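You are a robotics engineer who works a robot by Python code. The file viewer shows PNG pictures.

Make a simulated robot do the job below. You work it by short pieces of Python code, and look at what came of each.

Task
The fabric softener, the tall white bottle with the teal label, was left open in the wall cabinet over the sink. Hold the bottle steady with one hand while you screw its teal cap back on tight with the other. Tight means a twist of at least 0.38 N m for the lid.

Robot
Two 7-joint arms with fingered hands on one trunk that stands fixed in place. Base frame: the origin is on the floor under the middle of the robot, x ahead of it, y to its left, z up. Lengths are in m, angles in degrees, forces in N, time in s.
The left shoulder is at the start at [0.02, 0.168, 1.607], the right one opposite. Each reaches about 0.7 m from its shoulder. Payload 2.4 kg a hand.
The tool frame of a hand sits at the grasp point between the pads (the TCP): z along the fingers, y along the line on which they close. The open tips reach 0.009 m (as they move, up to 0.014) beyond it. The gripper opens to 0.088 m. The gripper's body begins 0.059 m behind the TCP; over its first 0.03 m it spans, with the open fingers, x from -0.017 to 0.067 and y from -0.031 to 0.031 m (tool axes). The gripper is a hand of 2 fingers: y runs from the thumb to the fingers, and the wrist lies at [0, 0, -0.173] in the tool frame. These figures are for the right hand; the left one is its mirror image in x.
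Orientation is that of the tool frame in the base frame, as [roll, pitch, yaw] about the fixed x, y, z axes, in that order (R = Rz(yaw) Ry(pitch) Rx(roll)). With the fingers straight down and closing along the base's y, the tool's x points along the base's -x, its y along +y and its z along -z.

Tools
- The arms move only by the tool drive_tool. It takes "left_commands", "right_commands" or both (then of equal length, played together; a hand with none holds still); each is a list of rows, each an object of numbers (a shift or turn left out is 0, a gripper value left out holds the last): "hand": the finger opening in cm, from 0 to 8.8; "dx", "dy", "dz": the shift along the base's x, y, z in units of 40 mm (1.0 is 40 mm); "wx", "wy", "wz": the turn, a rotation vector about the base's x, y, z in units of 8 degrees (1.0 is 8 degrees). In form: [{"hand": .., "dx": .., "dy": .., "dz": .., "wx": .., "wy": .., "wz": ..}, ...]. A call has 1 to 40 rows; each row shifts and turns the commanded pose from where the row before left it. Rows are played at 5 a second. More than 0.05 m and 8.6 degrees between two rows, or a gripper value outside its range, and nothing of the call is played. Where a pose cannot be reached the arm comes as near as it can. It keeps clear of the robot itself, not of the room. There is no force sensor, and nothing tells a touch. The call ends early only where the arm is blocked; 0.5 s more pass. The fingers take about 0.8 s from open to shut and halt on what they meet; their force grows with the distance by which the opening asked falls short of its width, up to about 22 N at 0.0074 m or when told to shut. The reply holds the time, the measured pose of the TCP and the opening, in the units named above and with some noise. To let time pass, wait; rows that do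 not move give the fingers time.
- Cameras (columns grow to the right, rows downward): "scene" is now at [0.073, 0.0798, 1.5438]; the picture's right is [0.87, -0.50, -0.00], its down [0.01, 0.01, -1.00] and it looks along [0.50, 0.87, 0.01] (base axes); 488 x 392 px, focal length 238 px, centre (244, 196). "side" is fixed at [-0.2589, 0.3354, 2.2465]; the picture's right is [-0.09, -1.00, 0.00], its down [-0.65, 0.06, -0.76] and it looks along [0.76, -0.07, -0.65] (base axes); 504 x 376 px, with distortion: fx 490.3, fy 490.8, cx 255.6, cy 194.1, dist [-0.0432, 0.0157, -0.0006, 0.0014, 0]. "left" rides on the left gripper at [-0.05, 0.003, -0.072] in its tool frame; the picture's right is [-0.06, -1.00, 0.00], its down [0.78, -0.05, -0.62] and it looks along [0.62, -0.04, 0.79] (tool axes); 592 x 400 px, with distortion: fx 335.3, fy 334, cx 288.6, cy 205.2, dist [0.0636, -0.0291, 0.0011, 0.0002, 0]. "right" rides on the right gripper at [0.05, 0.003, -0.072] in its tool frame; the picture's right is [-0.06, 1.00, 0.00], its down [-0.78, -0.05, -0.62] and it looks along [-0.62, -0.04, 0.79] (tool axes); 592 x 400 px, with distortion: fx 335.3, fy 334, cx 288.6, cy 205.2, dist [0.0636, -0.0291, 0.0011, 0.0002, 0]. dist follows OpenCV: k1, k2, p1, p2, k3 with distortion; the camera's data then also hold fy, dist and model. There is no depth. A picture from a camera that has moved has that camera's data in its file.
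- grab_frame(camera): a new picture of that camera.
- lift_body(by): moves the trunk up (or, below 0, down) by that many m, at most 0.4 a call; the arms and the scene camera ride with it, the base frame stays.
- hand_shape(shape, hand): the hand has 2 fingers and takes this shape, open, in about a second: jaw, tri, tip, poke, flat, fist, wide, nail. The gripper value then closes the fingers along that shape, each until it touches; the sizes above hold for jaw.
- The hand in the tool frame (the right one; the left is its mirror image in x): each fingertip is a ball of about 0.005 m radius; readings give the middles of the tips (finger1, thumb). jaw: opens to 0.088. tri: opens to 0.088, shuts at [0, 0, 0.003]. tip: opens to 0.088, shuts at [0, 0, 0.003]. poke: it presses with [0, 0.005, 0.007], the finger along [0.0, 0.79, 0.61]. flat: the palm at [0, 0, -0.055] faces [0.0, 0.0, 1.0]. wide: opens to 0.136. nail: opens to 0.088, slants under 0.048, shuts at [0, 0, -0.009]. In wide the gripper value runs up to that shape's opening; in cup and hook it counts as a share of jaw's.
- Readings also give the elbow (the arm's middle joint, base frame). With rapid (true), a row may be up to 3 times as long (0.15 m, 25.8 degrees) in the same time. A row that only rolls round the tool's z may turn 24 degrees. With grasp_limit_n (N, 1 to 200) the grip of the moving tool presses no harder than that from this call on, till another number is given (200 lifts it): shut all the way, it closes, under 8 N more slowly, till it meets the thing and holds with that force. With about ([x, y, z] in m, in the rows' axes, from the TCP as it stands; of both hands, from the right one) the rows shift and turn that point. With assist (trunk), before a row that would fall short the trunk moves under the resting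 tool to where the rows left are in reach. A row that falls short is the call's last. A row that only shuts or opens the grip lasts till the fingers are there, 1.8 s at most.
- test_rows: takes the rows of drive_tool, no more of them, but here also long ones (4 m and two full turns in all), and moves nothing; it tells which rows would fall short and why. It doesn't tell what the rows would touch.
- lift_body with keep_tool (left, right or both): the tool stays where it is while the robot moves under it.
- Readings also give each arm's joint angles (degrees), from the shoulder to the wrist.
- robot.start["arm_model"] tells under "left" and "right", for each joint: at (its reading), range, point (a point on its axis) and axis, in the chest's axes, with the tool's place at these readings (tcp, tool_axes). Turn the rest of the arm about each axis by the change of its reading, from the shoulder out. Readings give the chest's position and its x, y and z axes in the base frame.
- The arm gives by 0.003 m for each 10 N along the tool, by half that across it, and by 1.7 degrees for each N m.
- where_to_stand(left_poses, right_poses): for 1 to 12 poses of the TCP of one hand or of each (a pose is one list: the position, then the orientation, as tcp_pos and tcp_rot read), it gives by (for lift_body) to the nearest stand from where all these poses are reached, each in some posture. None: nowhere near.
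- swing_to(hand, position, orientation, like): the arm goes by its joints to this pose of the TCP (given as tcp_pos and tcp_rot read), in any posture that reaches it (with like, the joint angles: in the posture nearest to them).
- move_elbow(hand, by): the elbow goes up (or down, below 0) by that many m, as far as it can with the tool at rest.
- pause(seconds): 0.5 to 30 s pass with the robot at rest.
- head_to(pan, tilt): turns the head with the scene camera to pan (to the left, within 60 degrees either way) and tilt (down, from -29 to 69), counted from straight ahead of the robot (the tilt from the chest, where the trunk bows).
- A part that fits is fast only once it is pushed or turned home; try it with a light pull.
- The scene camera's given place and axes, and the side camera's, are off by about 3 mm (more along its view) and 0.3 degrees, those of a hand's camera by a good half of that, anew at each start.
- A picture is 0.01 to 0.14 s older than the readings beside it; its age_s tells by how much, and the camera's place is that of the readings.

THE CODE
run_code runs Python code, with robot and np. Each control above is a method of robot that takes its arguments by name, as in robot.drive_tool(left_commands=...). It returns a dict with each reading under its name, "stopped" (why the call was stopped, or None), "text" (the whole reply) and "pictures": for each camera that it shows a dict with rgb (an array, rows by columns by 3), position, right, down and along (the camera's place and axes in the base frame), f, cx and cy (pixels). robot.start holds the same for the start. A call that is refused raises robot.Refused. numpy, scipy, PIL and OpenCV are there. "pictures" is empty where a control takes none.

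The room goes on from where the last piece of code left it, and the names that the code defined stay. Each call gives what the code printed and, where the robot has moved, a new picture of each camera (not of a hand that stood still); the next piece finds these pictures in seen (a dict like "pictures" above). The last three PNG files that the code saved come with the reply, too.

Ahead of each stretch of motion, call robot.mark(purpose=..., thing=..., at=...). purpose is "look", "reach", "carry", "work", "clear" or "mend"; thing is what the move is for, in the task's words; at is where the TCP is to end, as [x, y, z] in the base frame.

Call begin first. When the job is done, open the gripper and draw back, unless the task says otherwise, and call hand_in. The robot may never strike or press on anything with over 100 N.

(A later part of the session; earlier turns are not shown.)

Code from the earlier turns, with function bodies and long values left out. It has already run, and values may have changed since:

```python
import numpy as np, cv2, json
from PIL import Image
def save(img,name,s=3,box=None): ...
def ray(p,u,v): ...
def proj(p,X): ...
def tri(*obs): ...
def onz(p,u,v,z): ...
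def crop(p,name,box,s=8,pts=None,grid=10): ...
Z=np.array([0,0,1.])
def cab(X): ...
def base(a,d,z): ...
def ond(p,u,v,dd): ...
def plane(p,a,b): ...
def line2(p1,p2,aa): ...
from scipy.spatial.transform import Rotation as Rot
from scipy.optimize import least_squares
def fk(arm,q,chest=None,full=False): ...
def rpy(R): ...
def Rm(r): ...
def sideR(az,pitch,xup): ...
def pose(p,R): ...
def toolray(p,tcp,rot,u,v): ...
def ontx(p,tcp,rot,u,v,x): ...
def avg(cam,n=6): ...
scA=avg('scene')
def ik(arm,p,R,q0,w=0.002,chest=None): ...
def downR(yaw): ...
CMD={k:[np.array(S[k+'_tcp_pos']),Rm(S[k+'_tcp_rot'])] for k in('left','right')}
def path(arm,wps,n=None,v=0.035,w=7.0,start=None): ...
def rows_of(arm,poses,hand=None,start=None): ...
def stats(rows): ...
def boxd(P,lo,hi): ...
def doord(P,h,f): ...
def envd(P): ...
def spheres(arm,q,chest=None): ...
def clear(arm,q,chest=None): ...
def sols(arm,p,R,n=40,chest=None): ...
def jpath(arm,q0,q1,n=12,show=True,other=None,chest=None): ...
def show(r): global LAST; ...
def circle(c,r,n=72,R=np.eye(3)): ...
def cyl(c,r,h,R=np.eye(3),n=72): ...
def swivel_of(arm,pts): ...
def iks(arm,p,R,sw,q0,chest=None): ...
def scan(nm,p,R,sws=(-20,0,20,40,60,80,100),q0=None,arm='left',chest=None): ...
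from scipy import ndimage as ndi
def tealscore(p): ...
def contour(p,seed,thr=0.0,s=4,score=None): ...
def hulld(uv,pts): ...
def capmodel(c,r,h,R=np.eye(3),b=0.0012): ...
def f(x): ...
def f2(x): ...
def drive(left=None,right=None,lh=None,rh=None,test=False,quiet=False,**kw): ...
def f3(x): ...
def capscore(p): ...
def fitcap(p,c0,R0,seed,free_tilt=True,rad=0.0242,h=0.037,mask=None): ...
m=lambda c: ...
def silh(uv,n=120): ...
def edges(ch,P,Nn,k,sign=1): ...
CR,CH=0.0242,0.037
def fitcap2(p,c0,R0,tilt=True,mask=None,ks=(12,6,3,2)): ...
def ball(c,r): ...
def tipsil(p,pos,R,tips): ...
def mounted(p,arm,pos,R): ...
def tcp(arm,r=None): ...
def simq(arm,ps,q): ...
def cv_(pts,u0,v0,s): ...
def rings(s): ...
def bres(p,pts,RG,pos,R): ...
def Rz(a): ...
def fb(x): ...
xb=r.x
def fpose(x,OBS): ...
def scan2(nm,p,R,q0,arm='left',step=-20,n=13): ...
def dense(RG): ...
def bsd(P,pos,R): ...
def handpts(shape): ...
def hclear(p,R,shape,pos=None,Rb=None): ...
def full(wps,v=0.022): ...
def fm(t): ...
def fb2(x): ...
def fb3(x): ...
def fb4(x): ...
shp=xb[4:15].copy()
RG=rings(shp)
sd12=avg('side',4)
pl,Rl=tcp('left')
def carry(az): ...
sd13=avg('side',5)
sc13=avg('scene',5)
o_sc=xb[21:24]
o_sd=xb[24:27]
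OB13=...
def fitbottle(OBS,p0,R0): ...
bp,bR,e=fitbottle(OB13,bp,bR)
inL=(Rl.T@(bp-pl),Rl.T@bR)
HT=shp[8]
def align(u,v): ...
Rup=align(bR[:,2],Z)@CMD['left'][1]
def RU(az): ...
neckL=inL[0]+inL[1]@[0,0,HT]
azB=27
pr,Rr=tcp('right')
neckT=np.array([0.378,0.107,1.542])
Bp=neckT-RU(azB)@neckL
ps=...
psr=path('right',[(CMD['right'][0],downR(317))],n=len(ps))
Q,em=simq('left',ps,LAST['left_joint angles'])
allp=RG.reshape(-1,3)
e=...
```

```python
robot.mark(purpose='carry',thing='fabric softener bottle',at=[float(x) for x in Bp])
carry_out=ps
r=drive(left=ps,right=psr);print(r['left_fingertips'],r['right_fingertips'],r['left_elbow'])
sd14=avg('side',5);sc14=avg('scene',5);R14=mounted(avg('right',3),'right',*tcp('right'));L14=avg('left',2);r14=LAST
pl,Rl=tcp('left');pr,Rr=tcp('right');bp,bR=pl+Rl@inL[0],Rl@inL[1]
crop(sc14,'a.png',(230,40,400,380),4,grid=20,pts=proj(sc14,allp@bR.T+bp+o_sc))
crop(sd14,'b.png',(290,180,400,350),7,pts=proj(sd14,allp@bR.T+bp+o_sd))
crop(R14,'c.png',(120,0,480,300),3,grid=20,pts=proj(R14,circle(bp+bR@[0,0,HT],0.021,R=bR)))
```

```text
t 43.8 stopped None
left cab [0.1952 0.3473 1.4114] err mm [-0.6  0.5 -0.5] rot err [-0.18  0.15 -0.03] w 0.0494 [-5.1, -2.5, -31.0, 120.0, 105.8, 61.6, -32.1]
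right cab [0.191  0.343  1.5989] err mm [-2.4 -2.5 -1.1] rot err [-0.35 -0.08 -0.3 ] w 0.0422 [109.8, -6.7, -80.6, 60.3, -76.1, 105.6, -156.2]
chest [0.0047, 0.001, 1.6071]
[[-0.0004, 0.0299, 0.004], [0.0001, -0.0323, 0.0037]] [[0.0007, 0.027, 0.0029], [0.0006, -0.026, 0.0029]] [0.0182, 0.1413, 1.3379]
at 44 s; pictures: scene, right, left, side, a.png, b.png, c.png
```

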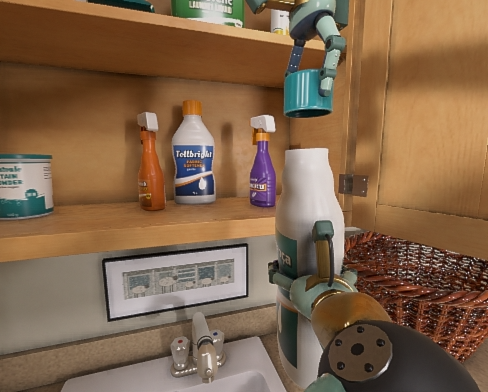

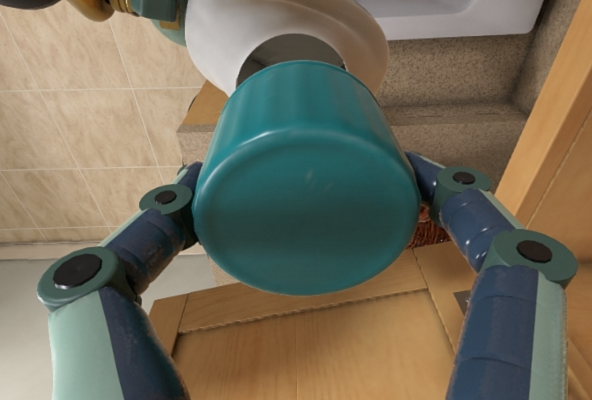

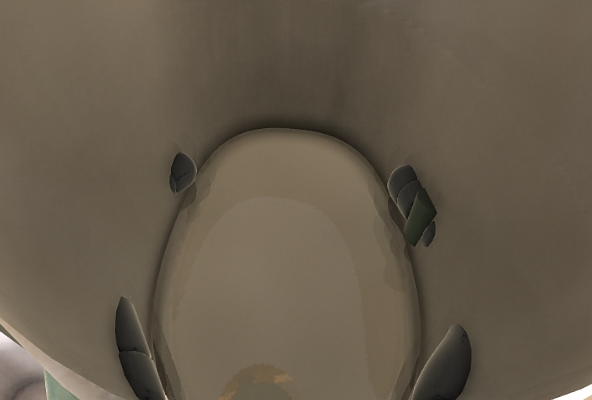

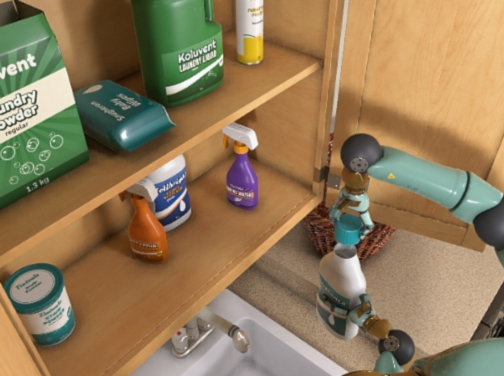

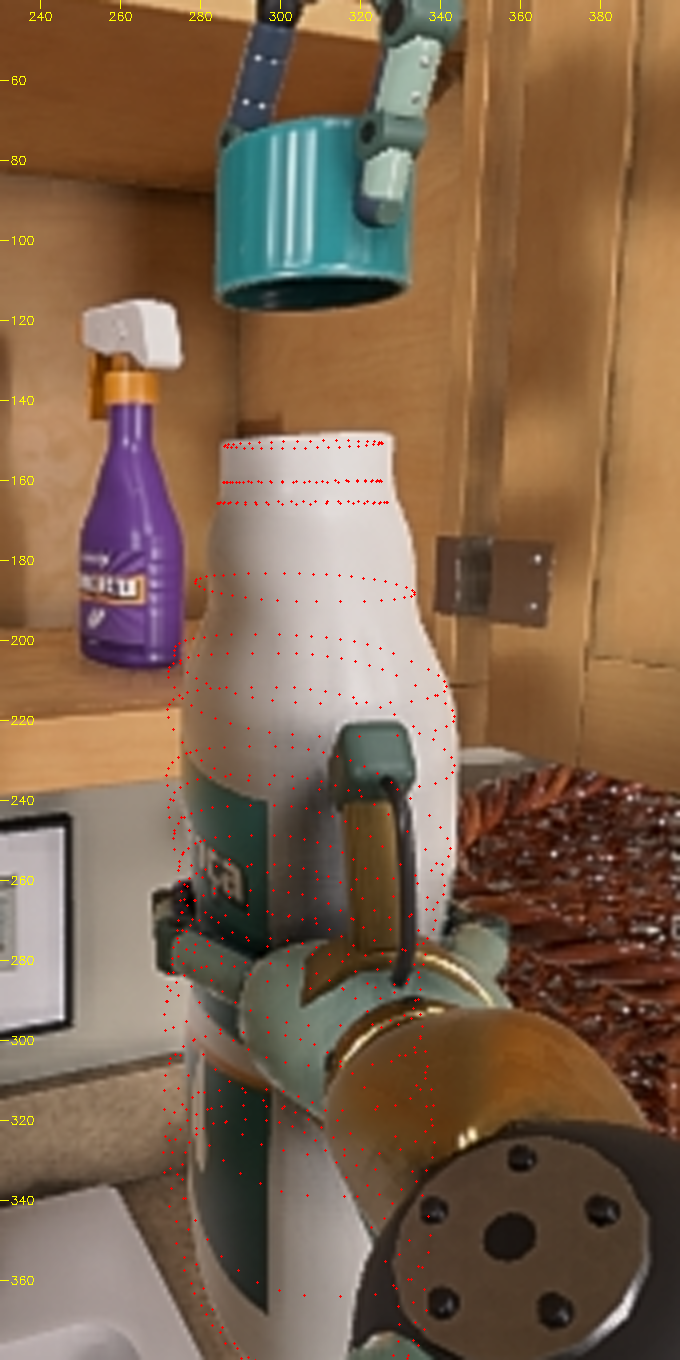

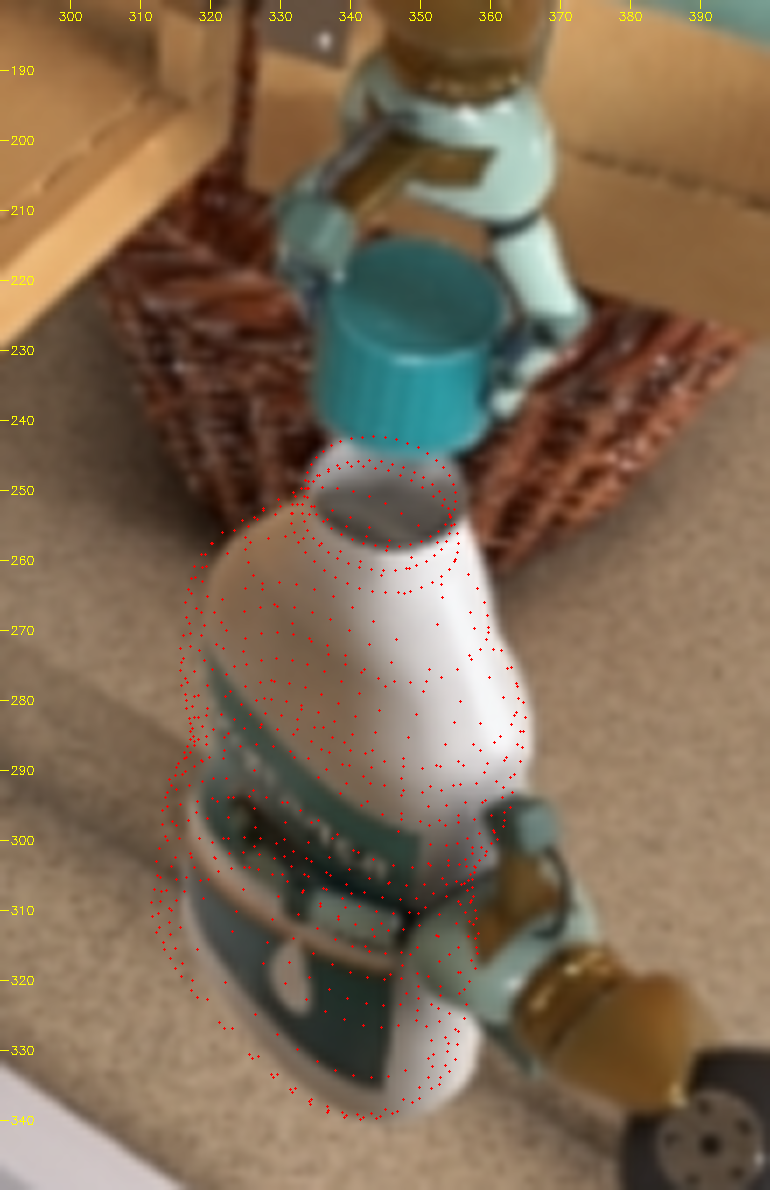

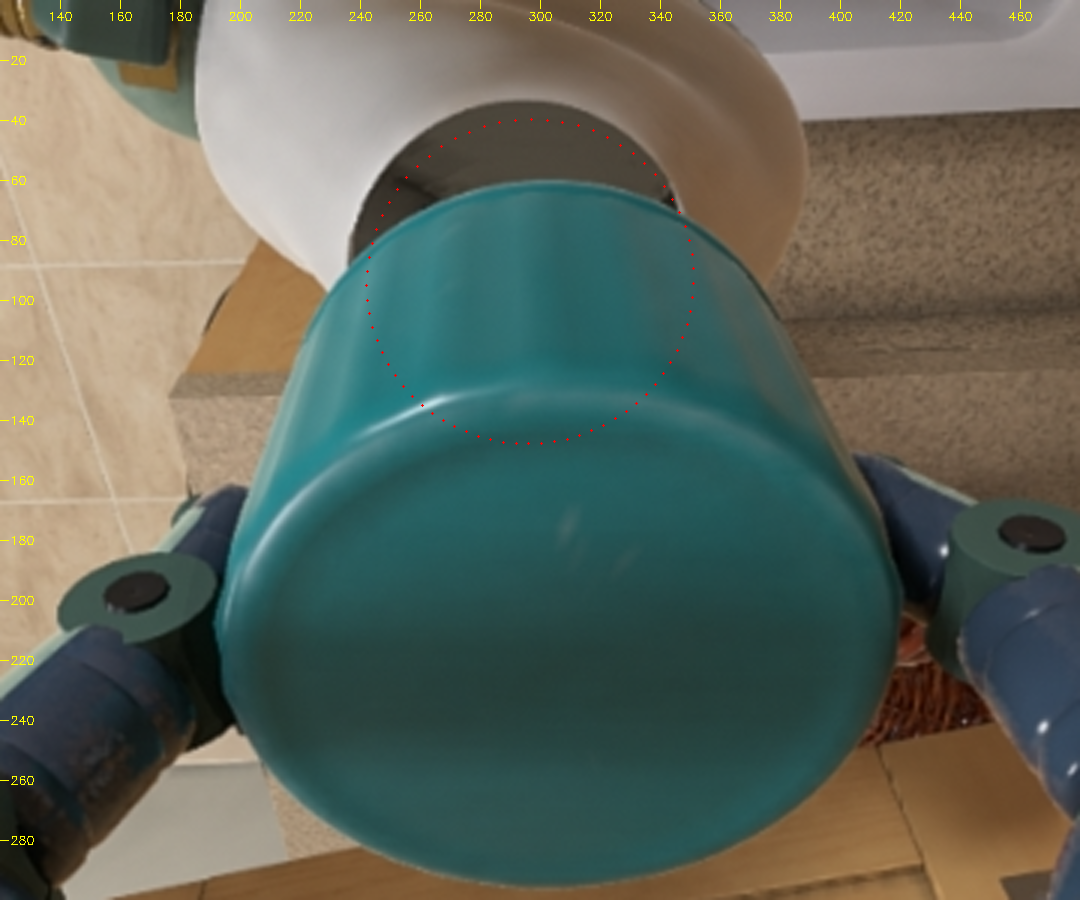

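```python
crop(sc14,'a.png',(265,60,355,225),7,grid=10)
crop(sd14,'b.png',(310,205,375,280),14,grid=10)
crop(R14,'c.png',(180,0,400,130),5,grid=20)
```

```text
at 44 s; pictures: a.png, b.png, c.png
```

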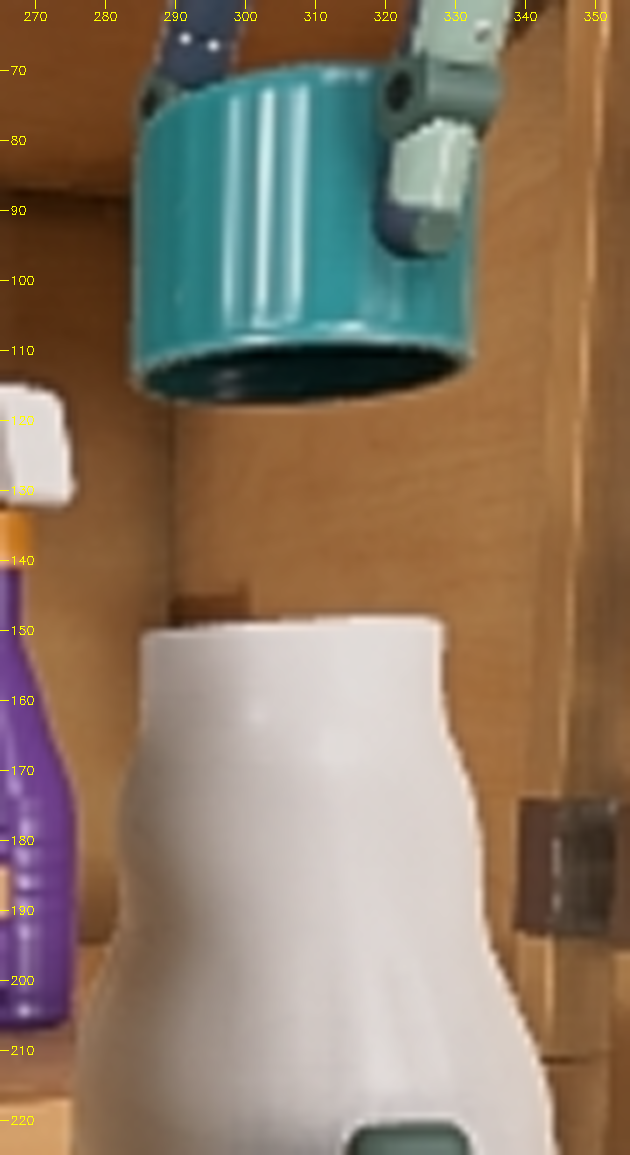

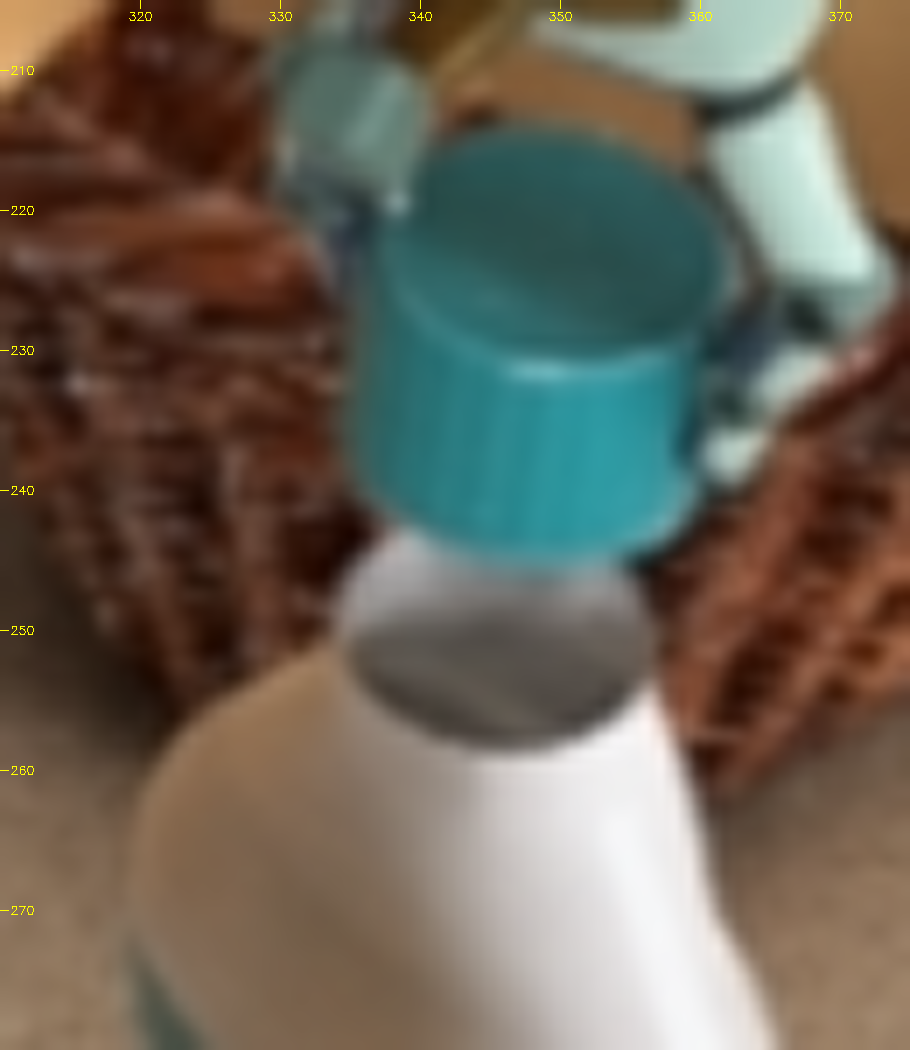

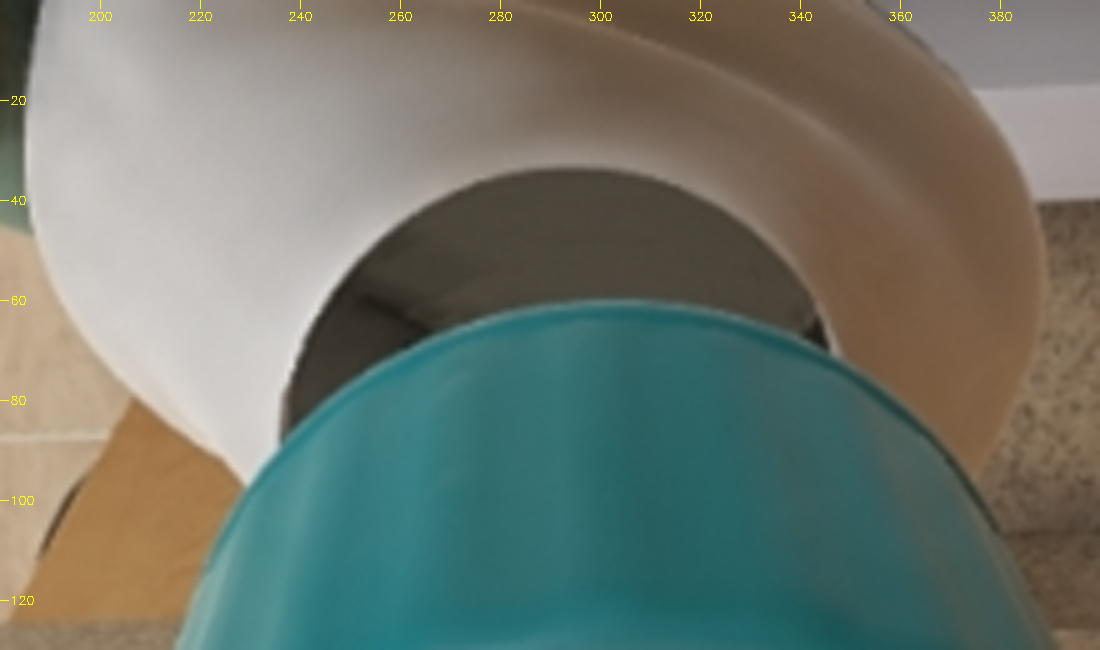

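```python
# cap outline points
capS=cv_([(134,180),(132,260),(132,360),(160,395),(240,405),(330,400),(420,384),(472,355),(477,280),(480,190),(340,63),(260,72),(190,95)],265,60,7)
capSrim=cv_([(240,347),(320,339),(400,338),(180,358)],265,60,7)
capD=cv_([(545,124),(450,142),(640,150),(705,205),(728,270),(358,340),(345,430),(375,500),(450,550),(540,567),(630,553),(685,515)],310,205,14)
c0=pr+Rr@np.array([0.0005,0.001,0.002])
_,_,e,capR=fitcap2(R14,c0,np.eye(3),mask=lambda c:(c[:,1]<140)|(c[:,1]>245)|((c[:,0]>400)&(c[:,1]>205)))
nkR=cv_([(281,430),(292,370),(325,300),(380,238),(450,193),(520,171),(580,167),(650,177),(720,207),(780,255),(815,300),(832,340)],180,0,5)
nkS=cv_([(141,640),(141,690),(443,625),(442,655),(200,626),(290,620),(380,615)],265,60,7)
nkD=cv_([(335,615),(360,560),(355,680),(420,730),(510,751),(590,732),(645,680),(657,630),(635,570)],310,205,14)
bodyS=np.vstack([cv_([(75,1120),(551,1120)],265,60,7),cv_([(185,800),(458,740),(443,900),(188,1030),(188,1150),(205,1270),(225,1325)],230,40,4)])
bodyD=cv_([(203,620),(207,690),(190,800),(182,910),(200,990),(270,1080),(370,1120),(440,1108),(476,1060),(532,740),(520,665)],290,180,7)
def unpack(x):
    Rc=Rot.from_rotvec([x[3],x[4],0]).as_matrix();Rb=Rot.from_rotvec(x[8:11]).as_matrix()@bR
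    return x[:3],Rc,x[5:8],Rb,x[11],x[12:15],x[15:18]
def fj(x):
    c,Rc,nk,Rb,rn,os_,od=unpack(x);M=capmodel(c+Rc[:,2]*CH/2,CR,CH,Rc,b=0.001)
    ncirc=circle(nk,rn,R=Rb);ncyl=cyl(nk,rn,0.012,Rb);b0=nk-Rb@[0,0,HT+0.002]
    return np.r_[0.5*hulld(proj(R14,M),capR),2*hulld(proj(sc14,M+os_),capS),2*hulld(proj(sc14,circle(c-Rc[:,2]*CH/2,CR-0.0005,R=Rc)+os_),capSrim),2*hulld(proj(sd14,M+od),capD),
      2*hulld(proj(R14,ncirc),nkR),2*hulld(proj(sc14,ncyl+os_),nkS),2*hulld(proj(sd14,ncirc+od),nkD),
      0.6*bres(sc14,bodyS,RG,b0+os_,Rb),0.8*bres(sd14,bodyD,RG,b0+od,Rb),os_/0.004,od/0.004]
x0=np.r_[c0,0,0,bp+bR@[0,0,HT],0,0,0,0.022,np.zeros(6)]
r=least_squares(fj,x0,x_scale=np.r_[[.001]*3,.02,.02,[.001]*3,.02,.02,.02,[.001]*7],loss='soft_l1')
c,Rc,nk,Rb,rn,os_,od=unpack(r.x)
print('cap mid',c,'axis',Rc[:,2],'in tool',Rr.T@(c-pr),Rr.T@Rc[:,2]);print('neck',nk,'axis',Rb[:,2],'r',rn,os_,od,np.std(r.fun))
cb=c-Rc[:,2]*CH/2;print('neck - cap bottom',nk-cb)
M=capmodel(c+Rc[:,2]*CH/2,CR,CH,Rc,b=0.001)
crop(sc14,'a.png',(265,60,355,225),7,grid=10,pts=proj(sc14,np.vstack([M,cyl(nk,rn,.012,Rb)])+os_))
crop(sd14,'b.png',(310,205,375,280),14,grid=10,pts=proj(sd14,np.vstack([M,circle(nk,rn,R=Rb)])+od))
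crop(R14,'c.png',(120,0,480,300),3,grid=20,pts=proj(R14,np.vstack([M,circle(nk,rn,R=Rb)])))
```

```text
cap mid [0.378  0.1088 1.5977] axis [-0.0096  0.001   1.    ] in tool [0.0006 0.0013 0.0012] [ 0.0024 -0.0094 -1.    ]
neck [0.3764 0.1078 1.5418] axis [-0.0055  0.0329  0.9994] r 0.02218124139928839 [-0.0021 -0.0007  0.0017] [ 0.0009 -0.0033 -0.0005] 0.6415130158804355
neck - cap bottom [-0.0018 -0.0011 -0.0374]
at 44 s; pictures: a.png, b.png, c.png
```

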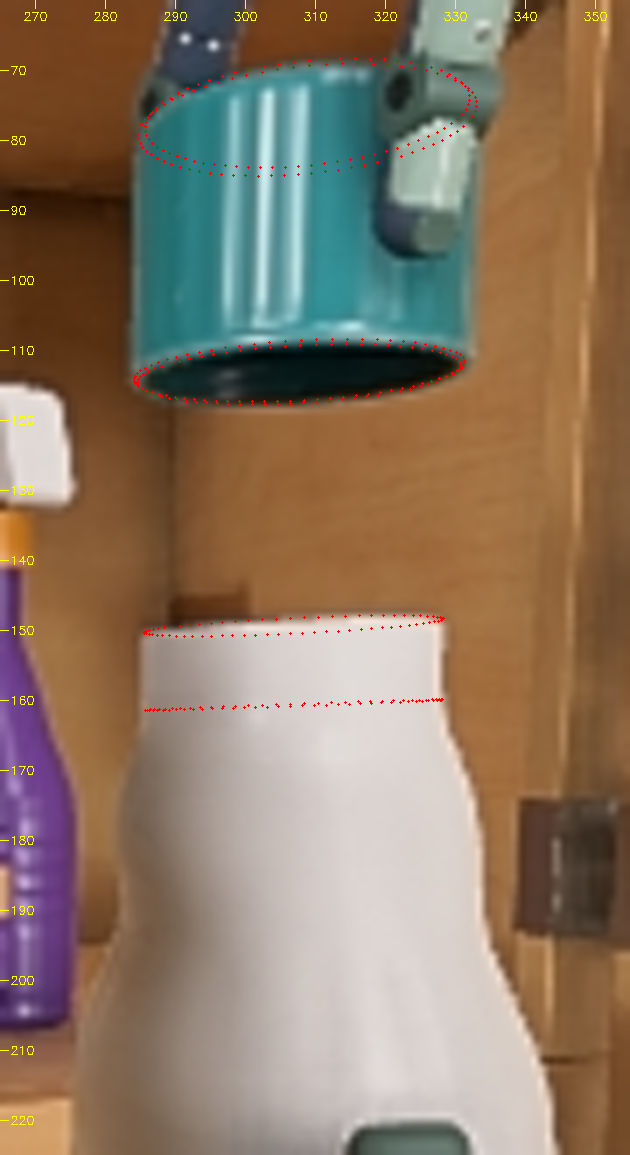

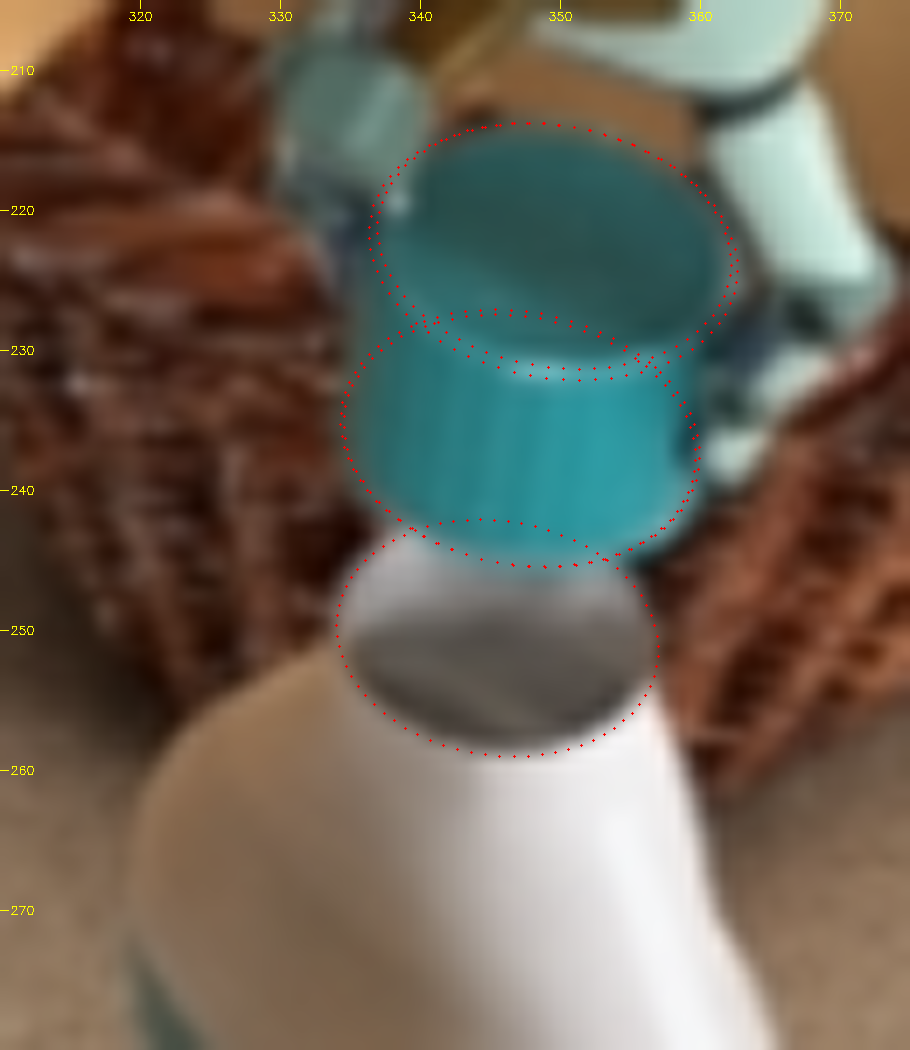

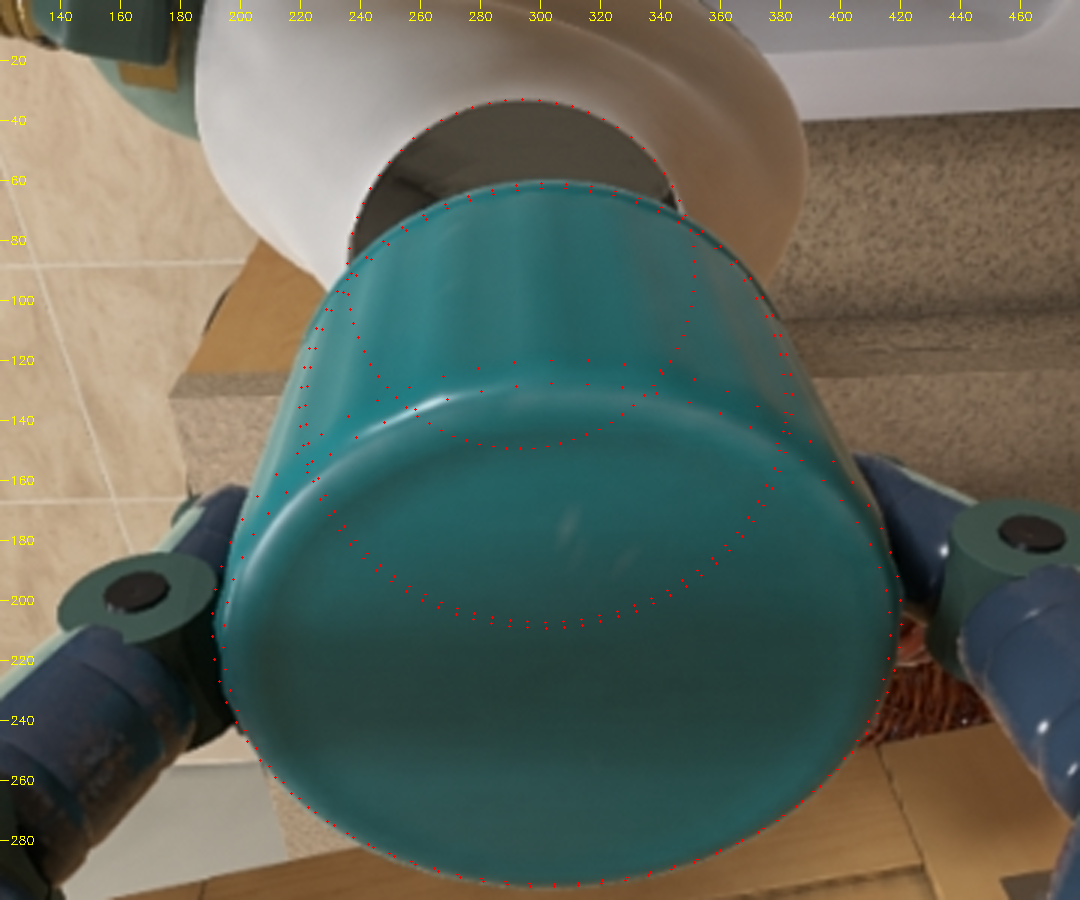

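```python
# how deep a closed cap sits, from the twin bottle
fr_=onz(scA,357,249.3,1.417);o=scA['position'];dist=np.linalg.norm((fr_-o)[:2])+0.033
def zat(u,v,dd): o,d=ray(scA,u,v);return (o+d*dd/np.linalg.norm(d[:2]))[2]-1.417
print('twin: label top',zat(357,187.2,dist-.033),'cap bottom',zat(355.5,156.2,dist-.024),'cap top',zat(355.5,141.8,dist-.024))
fr_=onz(scA,243,262,1.417);dist=np.linalg.norm((fr_-o)[:2])+0.033
print('ours: label top',zat(243,185,dist-.033),'neck top',zat(243,143.9,dist-.022))
capT=(Rr.T@(c-pr),Rr.T@Rc)
Rfix=align(Rb[:,2],Z)
pL,RLc=CMD['left'];newL=(pL+(nk+Rfix@(pl-nk)-pl),Rfix@RLc)
sh=nk-cb+[0,0,0.0045];pRc,RRc=CMD['right']
robot.mark(purpose='carry',thing='teal cap',at=[float(x) for x in pr+sh-[0,0,0.009]])
r=drive(left=path('left',[newL],n=4),right=path('right',[(pRc+sh,RRc)],n=6))
sd15=avg('side',5);sc15=avg('scene',5);R15=mounted(avg('right',3),'right',*tcp('right'));r15=LAST
pl,Rl=tcp('left');pr,Rr=tcp('right');c=pr+Rr@capT[0];Rc=Rr@capT[1];M=capmodel(c+Rc[:,2]*CH/2,CR,CH,Rc,b=0.001)
print('cap bottom',c-Rc[:,2]*CH/2,'neck',nk)
crop(sc15,'a.png',(270,95,350,195),10,grid=10,pts=proj(sc15,np.vstack([M,cyl(nk,rn,.012)])+os_))
crop(sd15,'b.png',(310,215,375,280),14,grid=10,pts=proj(sd15,np.vstack([M,circle(nk,rn)])+od))
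crop(R15,'c.png',(180,0,420,140),5,grid=20,pts=proj(R15,np.vstack([circle(nk,rn)])))
```

```text
twin: label top 0.1562847087013326 cap bottom 0.23633822514256697 cap top 0.27337392044243525
ours: label top 0.15502044318784924 neck top 0.2408375091011803
t 45.1 stopped None
left cab [0.192  0.3498 1.412 ] err mm [-0.4  0.3  0. ] rot err [-0.13  0.12  0.01] w 0.0494 [-5.2, -1.7, -30.8, 120.3, 105.8, 61.5, -33.4]
right cab [0.1921 0.341  1.5663] err mm [-1.3 -3.6 -0.8] rot err [-0.42 -0.01 -0.4 ] w 0.0422 [106.0, -4.5, -82.4, 66.5, -77.9, 102.1, -153.3]
chest [0.0048, 0.001, 1.6071]
cap bottom [0.3775 0.1066 1.5466] neck [0.3764 0.1078 1.5418]
at 45 s; pictures: scene, right, left, side, a.png, b.png, c.png
```

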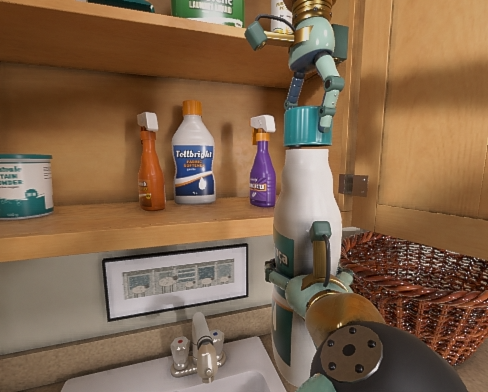

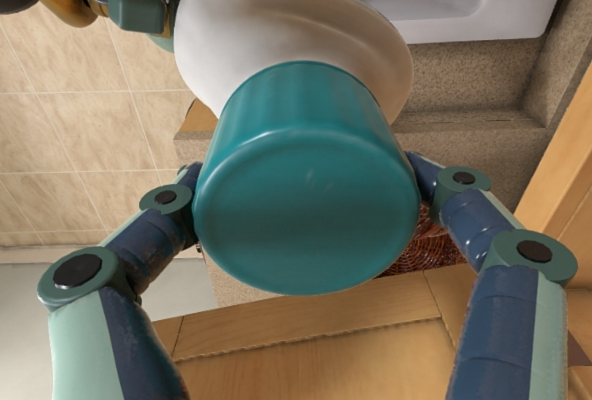

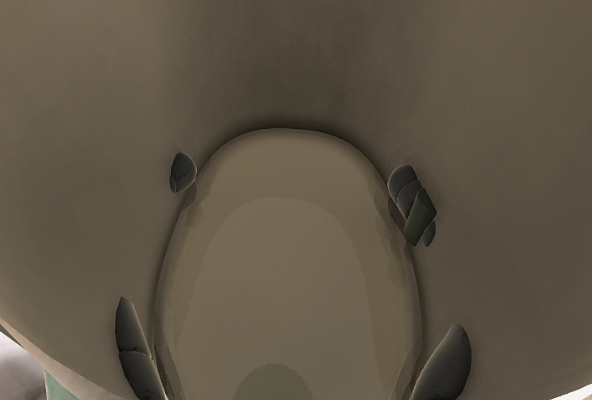

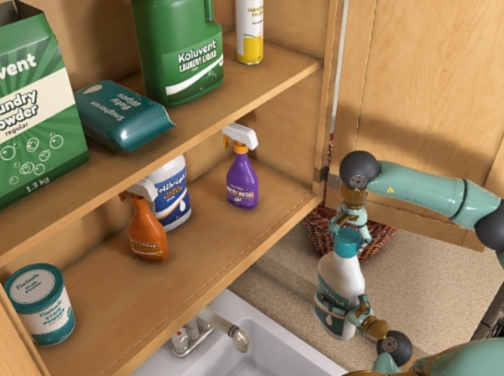

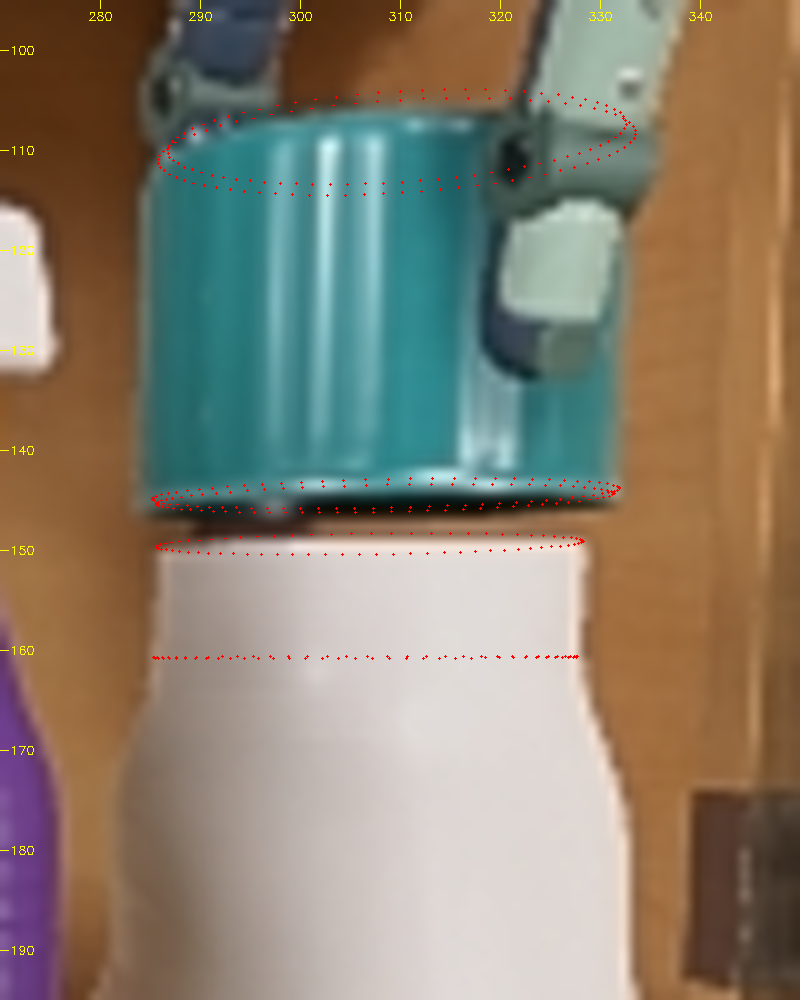

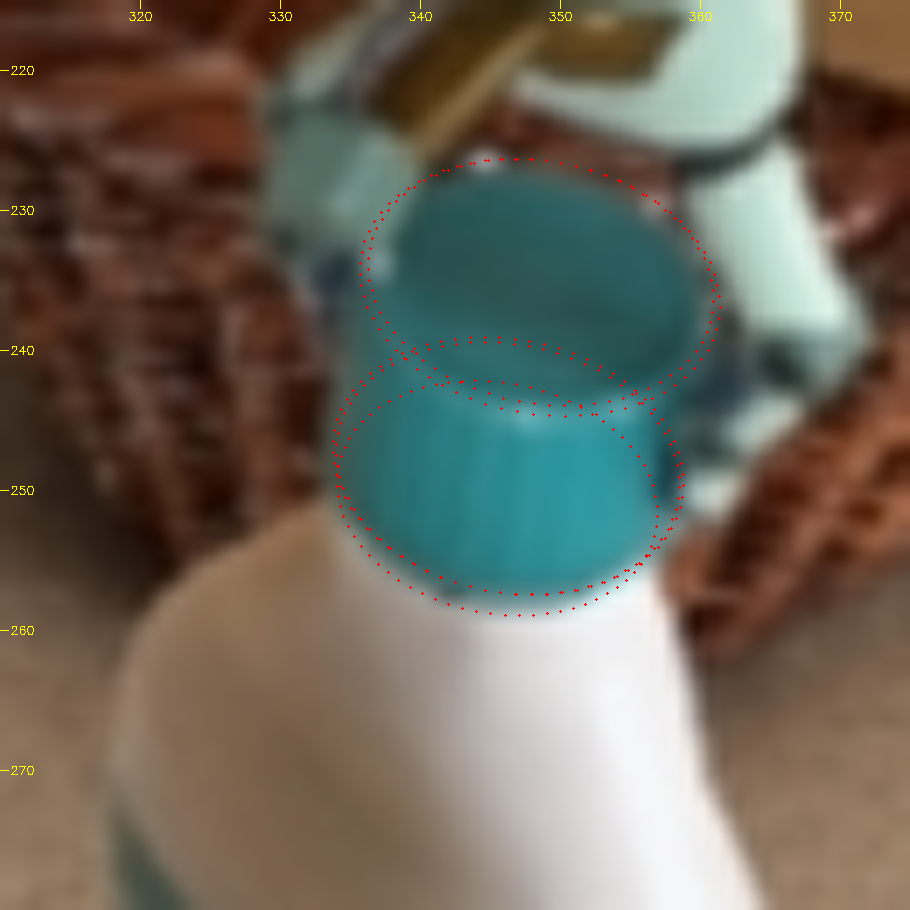

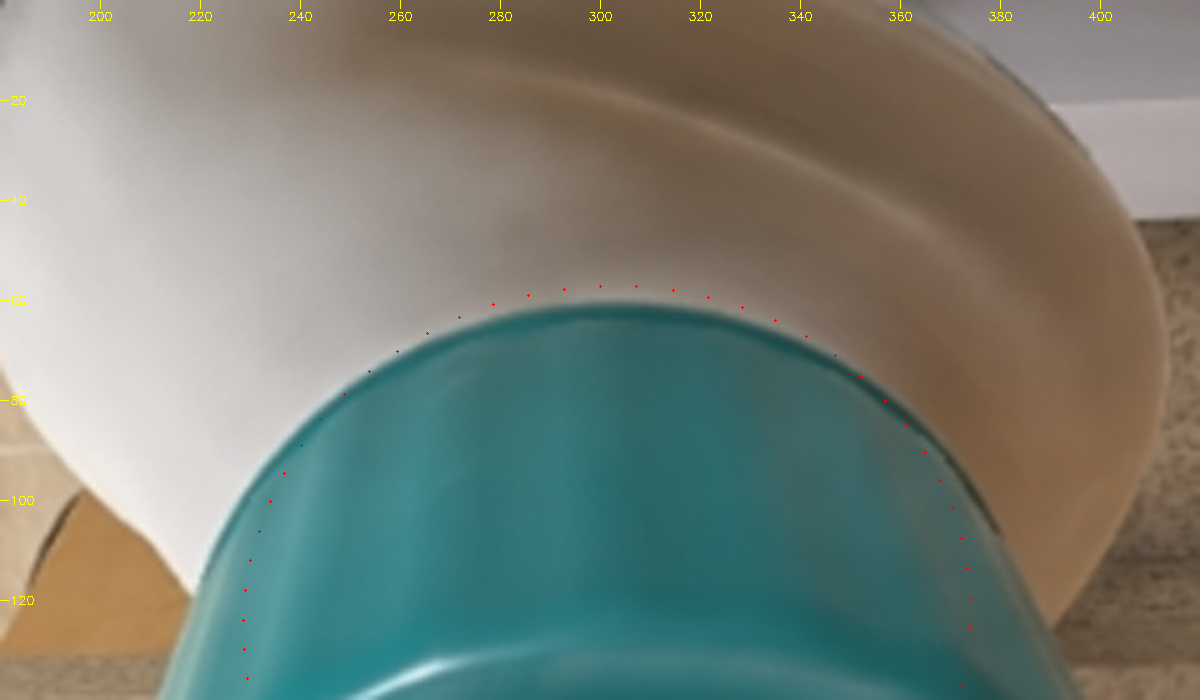

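```python
def sub_edge(prof,lo,hi,sign):
    g=sign*np.gradient(ndi.gaussian_filter1d(prof,0.6));i=lo+int(np.argmax(g[lo:hi]));a,b,c=g[i-1:i+2];return i+0.5+0.5*(a-c)/(a-2*b+c)
def vmeas(p):
    im=p['rgb'].astype(float)
    capb=np.mean([sub_edge(im[:,u,0],140,162,1) for u in (289,290,291,292,293,294,310,311,312)])
    cam=np.mean([sub_edge(im[:,u,0],212,228,-1) for u in (319,320,321,322,323,324)])
    return round(capb,2),round(cam,2)
pRc,RRc=CMD['right']
r=drive(right=path('right',[(pRc+[0,0,-0.008],RRc)],n=4));print(r['right_fingertips'])
sd16=avg('side',4);sc16=avg('scene',5);R16=mounted(avg('right',3),'right',*tcp('right'));r16=LAST
print(vmeas(sc15),vmeas(sc16))
a=np.hstack([cv2.resize(p['rgb'][95:245,270:350],None,fx=7,fy=7,interpolation=cv2.INTER_CUBIC) for p in(sc15,sc16)]);Image.fromarray(a).save('a.png')
Image.fromarray(np.hstack([R15['rgb'],R16['rgb']])).save('b.png')
```

```text
t 46.7 stopped None
left cab [0.1921 0.3496 1.4118] err mm [-0.5  0.1 -0.2] rot err [-0.1   0.13 -0.09] w 0.0494 [-5.2, -1.7, -30.8, 120.2, 105.6, 61.5, -33.3]
right cab [0.1906 0.3408 1.5593] err mm [-2.4 -2.7  0.2] rot err [-0.35 -0.08 -0.4 ] w 0.0422 [105.1, -4.0, -82.9, 67.9, -78.4, 101.2, -152.7]
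chest [0.0048, 0.001, 1.6071]
[[-0.0003, 0.0282, 0.0031], [0.0006, -0.026, 0.0029]]
(np.float64(148.31), np.float64(221.01)) (np.float64(151.97), np.float64(221.32))
at 47 s; pictures: scene, right, side, a.png, b.png
```

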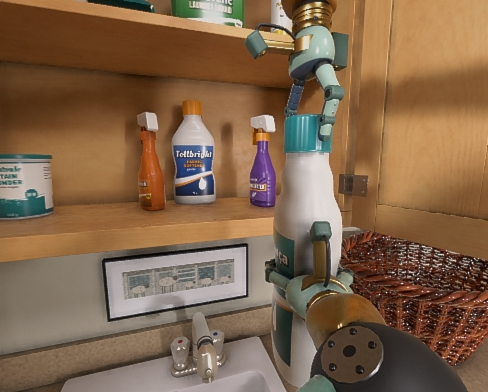

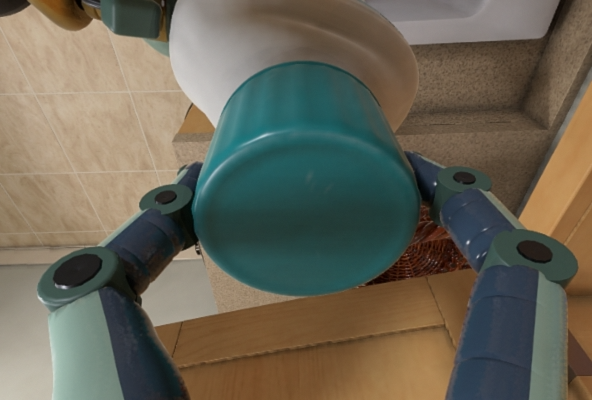

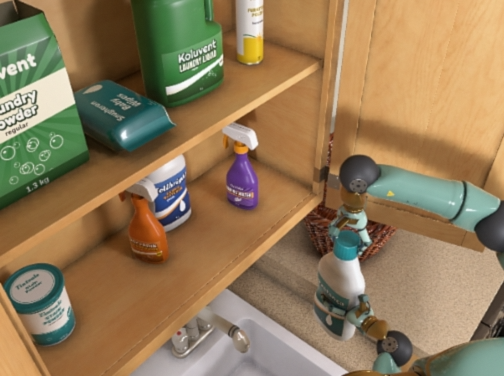

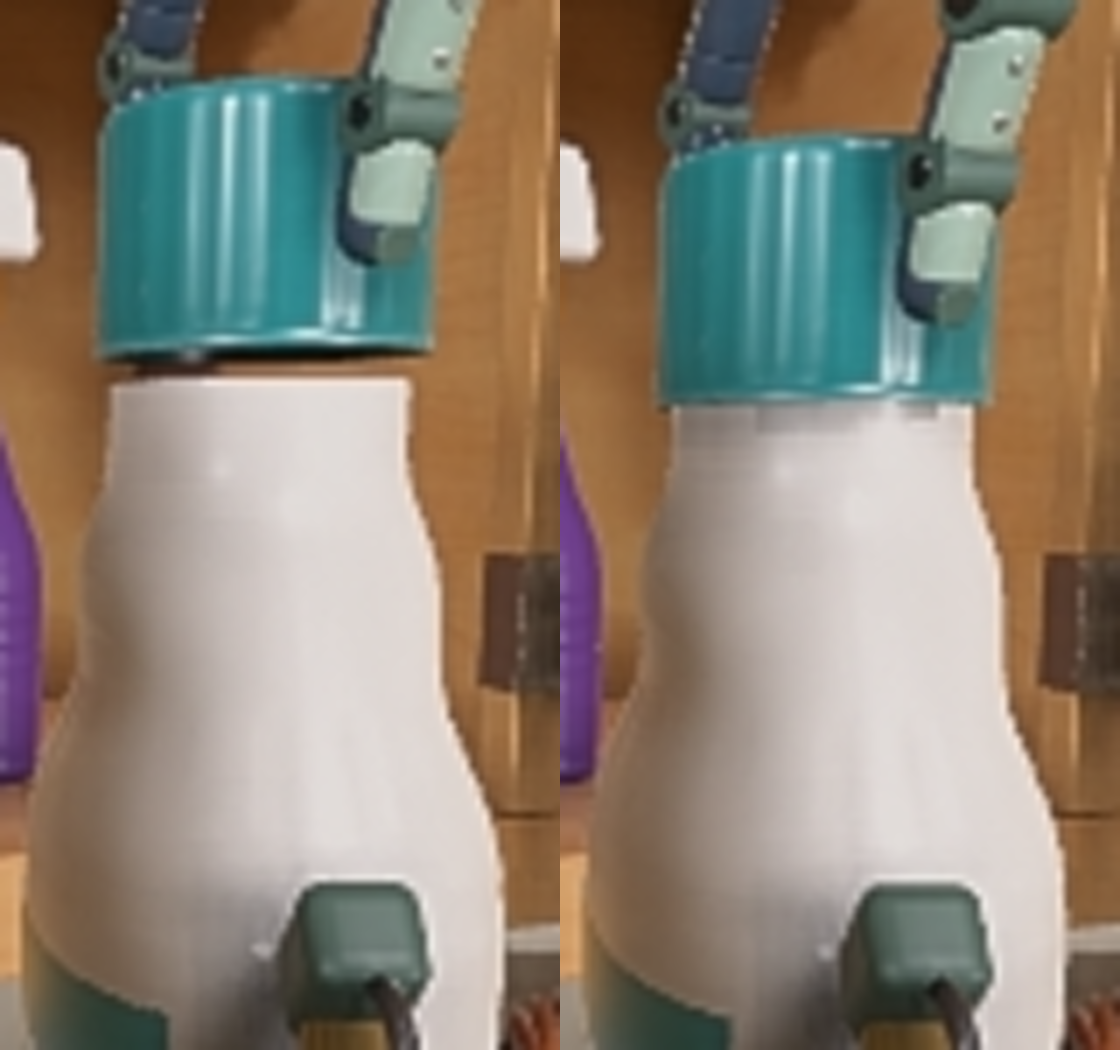

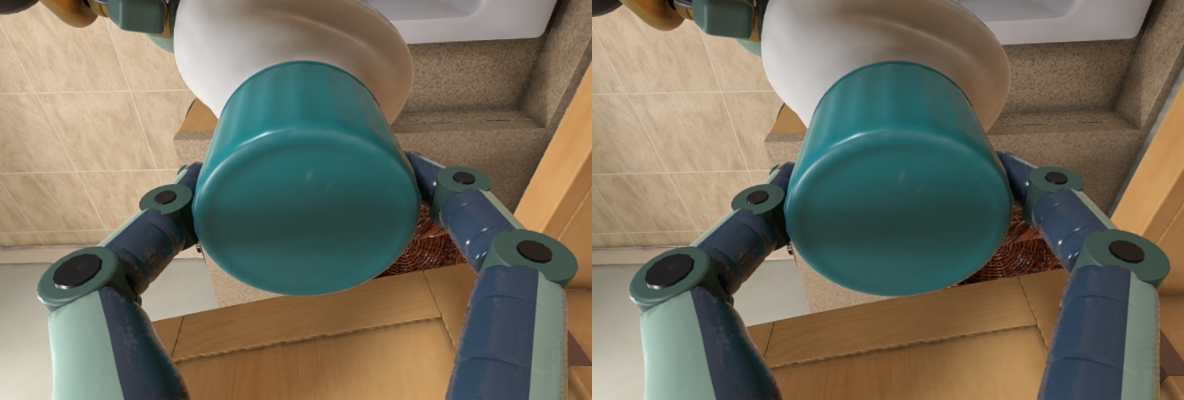

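```python
def screw(deg,dz,rate=8.2):
    p0,R0=CMD['right'];ctr=p0+R0@np.array([capT[0][0],capT[0][1],0])
    n=int(np.ceil(abs(deg)/rate))+1;sp=np.array([min(1,(i+.7)/1.5,(n-i-.3)/1.5) for i in range(n)]);s=np.cumsum(sp)/sp.sum()
    return [(ctr+Rz(-deg*t)@(p0-ctr)+[0,0,-dz*t],Rz(-deg*t)@R0) for t in s]
def status(tag):
    scn=avg('scene',4);Rn=mounted(avg('right',3),'right',*tcp('right'));Ln=avg('left',2)
    HIST.append((tag,scn,Rn,Ln,LAST));print(tag,vmeas(scn),LAST['right_fingertips'],LAST['left_fingertips'])
    Image.fromarray(np.hstack([cv2.resize(h[1]['rgb'][95:300,262:362],None,fx=5,fy=5,interpolation=cv2.INTER_CUBIC) for h in HIST[-3:]])).save('a.png')
    Image.fromarray(np.hstack([cv2.resize(h[2]['rgb'][40:310,140:480],None,fx=2,fy=2,interpolation=cv2.INTER_CUBIC) for h in HIST[-2:]])).save('b.png')
    Image.fromarray(np.hstack([h[3]['rgb'] for h in HIST[-2:]])).save('c.png')
HIST=[('seated',sc16,R16,avg('left',2),r16)]
ps=screw(240,0.0025);drive(right=ps,test=True)
robot.mark(purpose='work',thing='teal cap',at=[float(x) for x in ps[-1][0]])
r=drive(right=ps);status('240')
```

```text
{'right_commands': (31, np.float64(0.00021489904606582133), np.float64(8.01784))}
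every row is in reach
right fingertips at the last pose, as now bent (base frame): [[0.351, 0.115, 1.553], [0.403, 0.102, 1.553]]
t 53.3 stopped None
left cab [0.1921 0.3497 1.4116] err mm [-0.4  0.2 -0.4] rot err [-0.24  0.19  0.12] w 0.05 [-5.2, -1.6, -30.8, 120.3, 105.9, 61.4, -33.3]
right cab [0.1908 0.3439 1.5548] err mm [-1.9 -2.3 -1.8] rot err [-0.05  0.22 -0.1 ] w 0.0422 [118.2, -5.3, -103.9, 66.9, -57.7, 87.1, 81.0]
chest [0.0046, 0.001, 1.6072]
240 (np.float64(155.07), np.float64(221.37)) [[-0.0003, 0.0282, 0.0031], [0.0006, -0.026, 0.0029]] [[-0.0004, 0.0299, 0.004], [0.0001, -0.0323, 0.0037]]
at 53 s; pictures: scene, right, side, a.png, b.png, c.png
```

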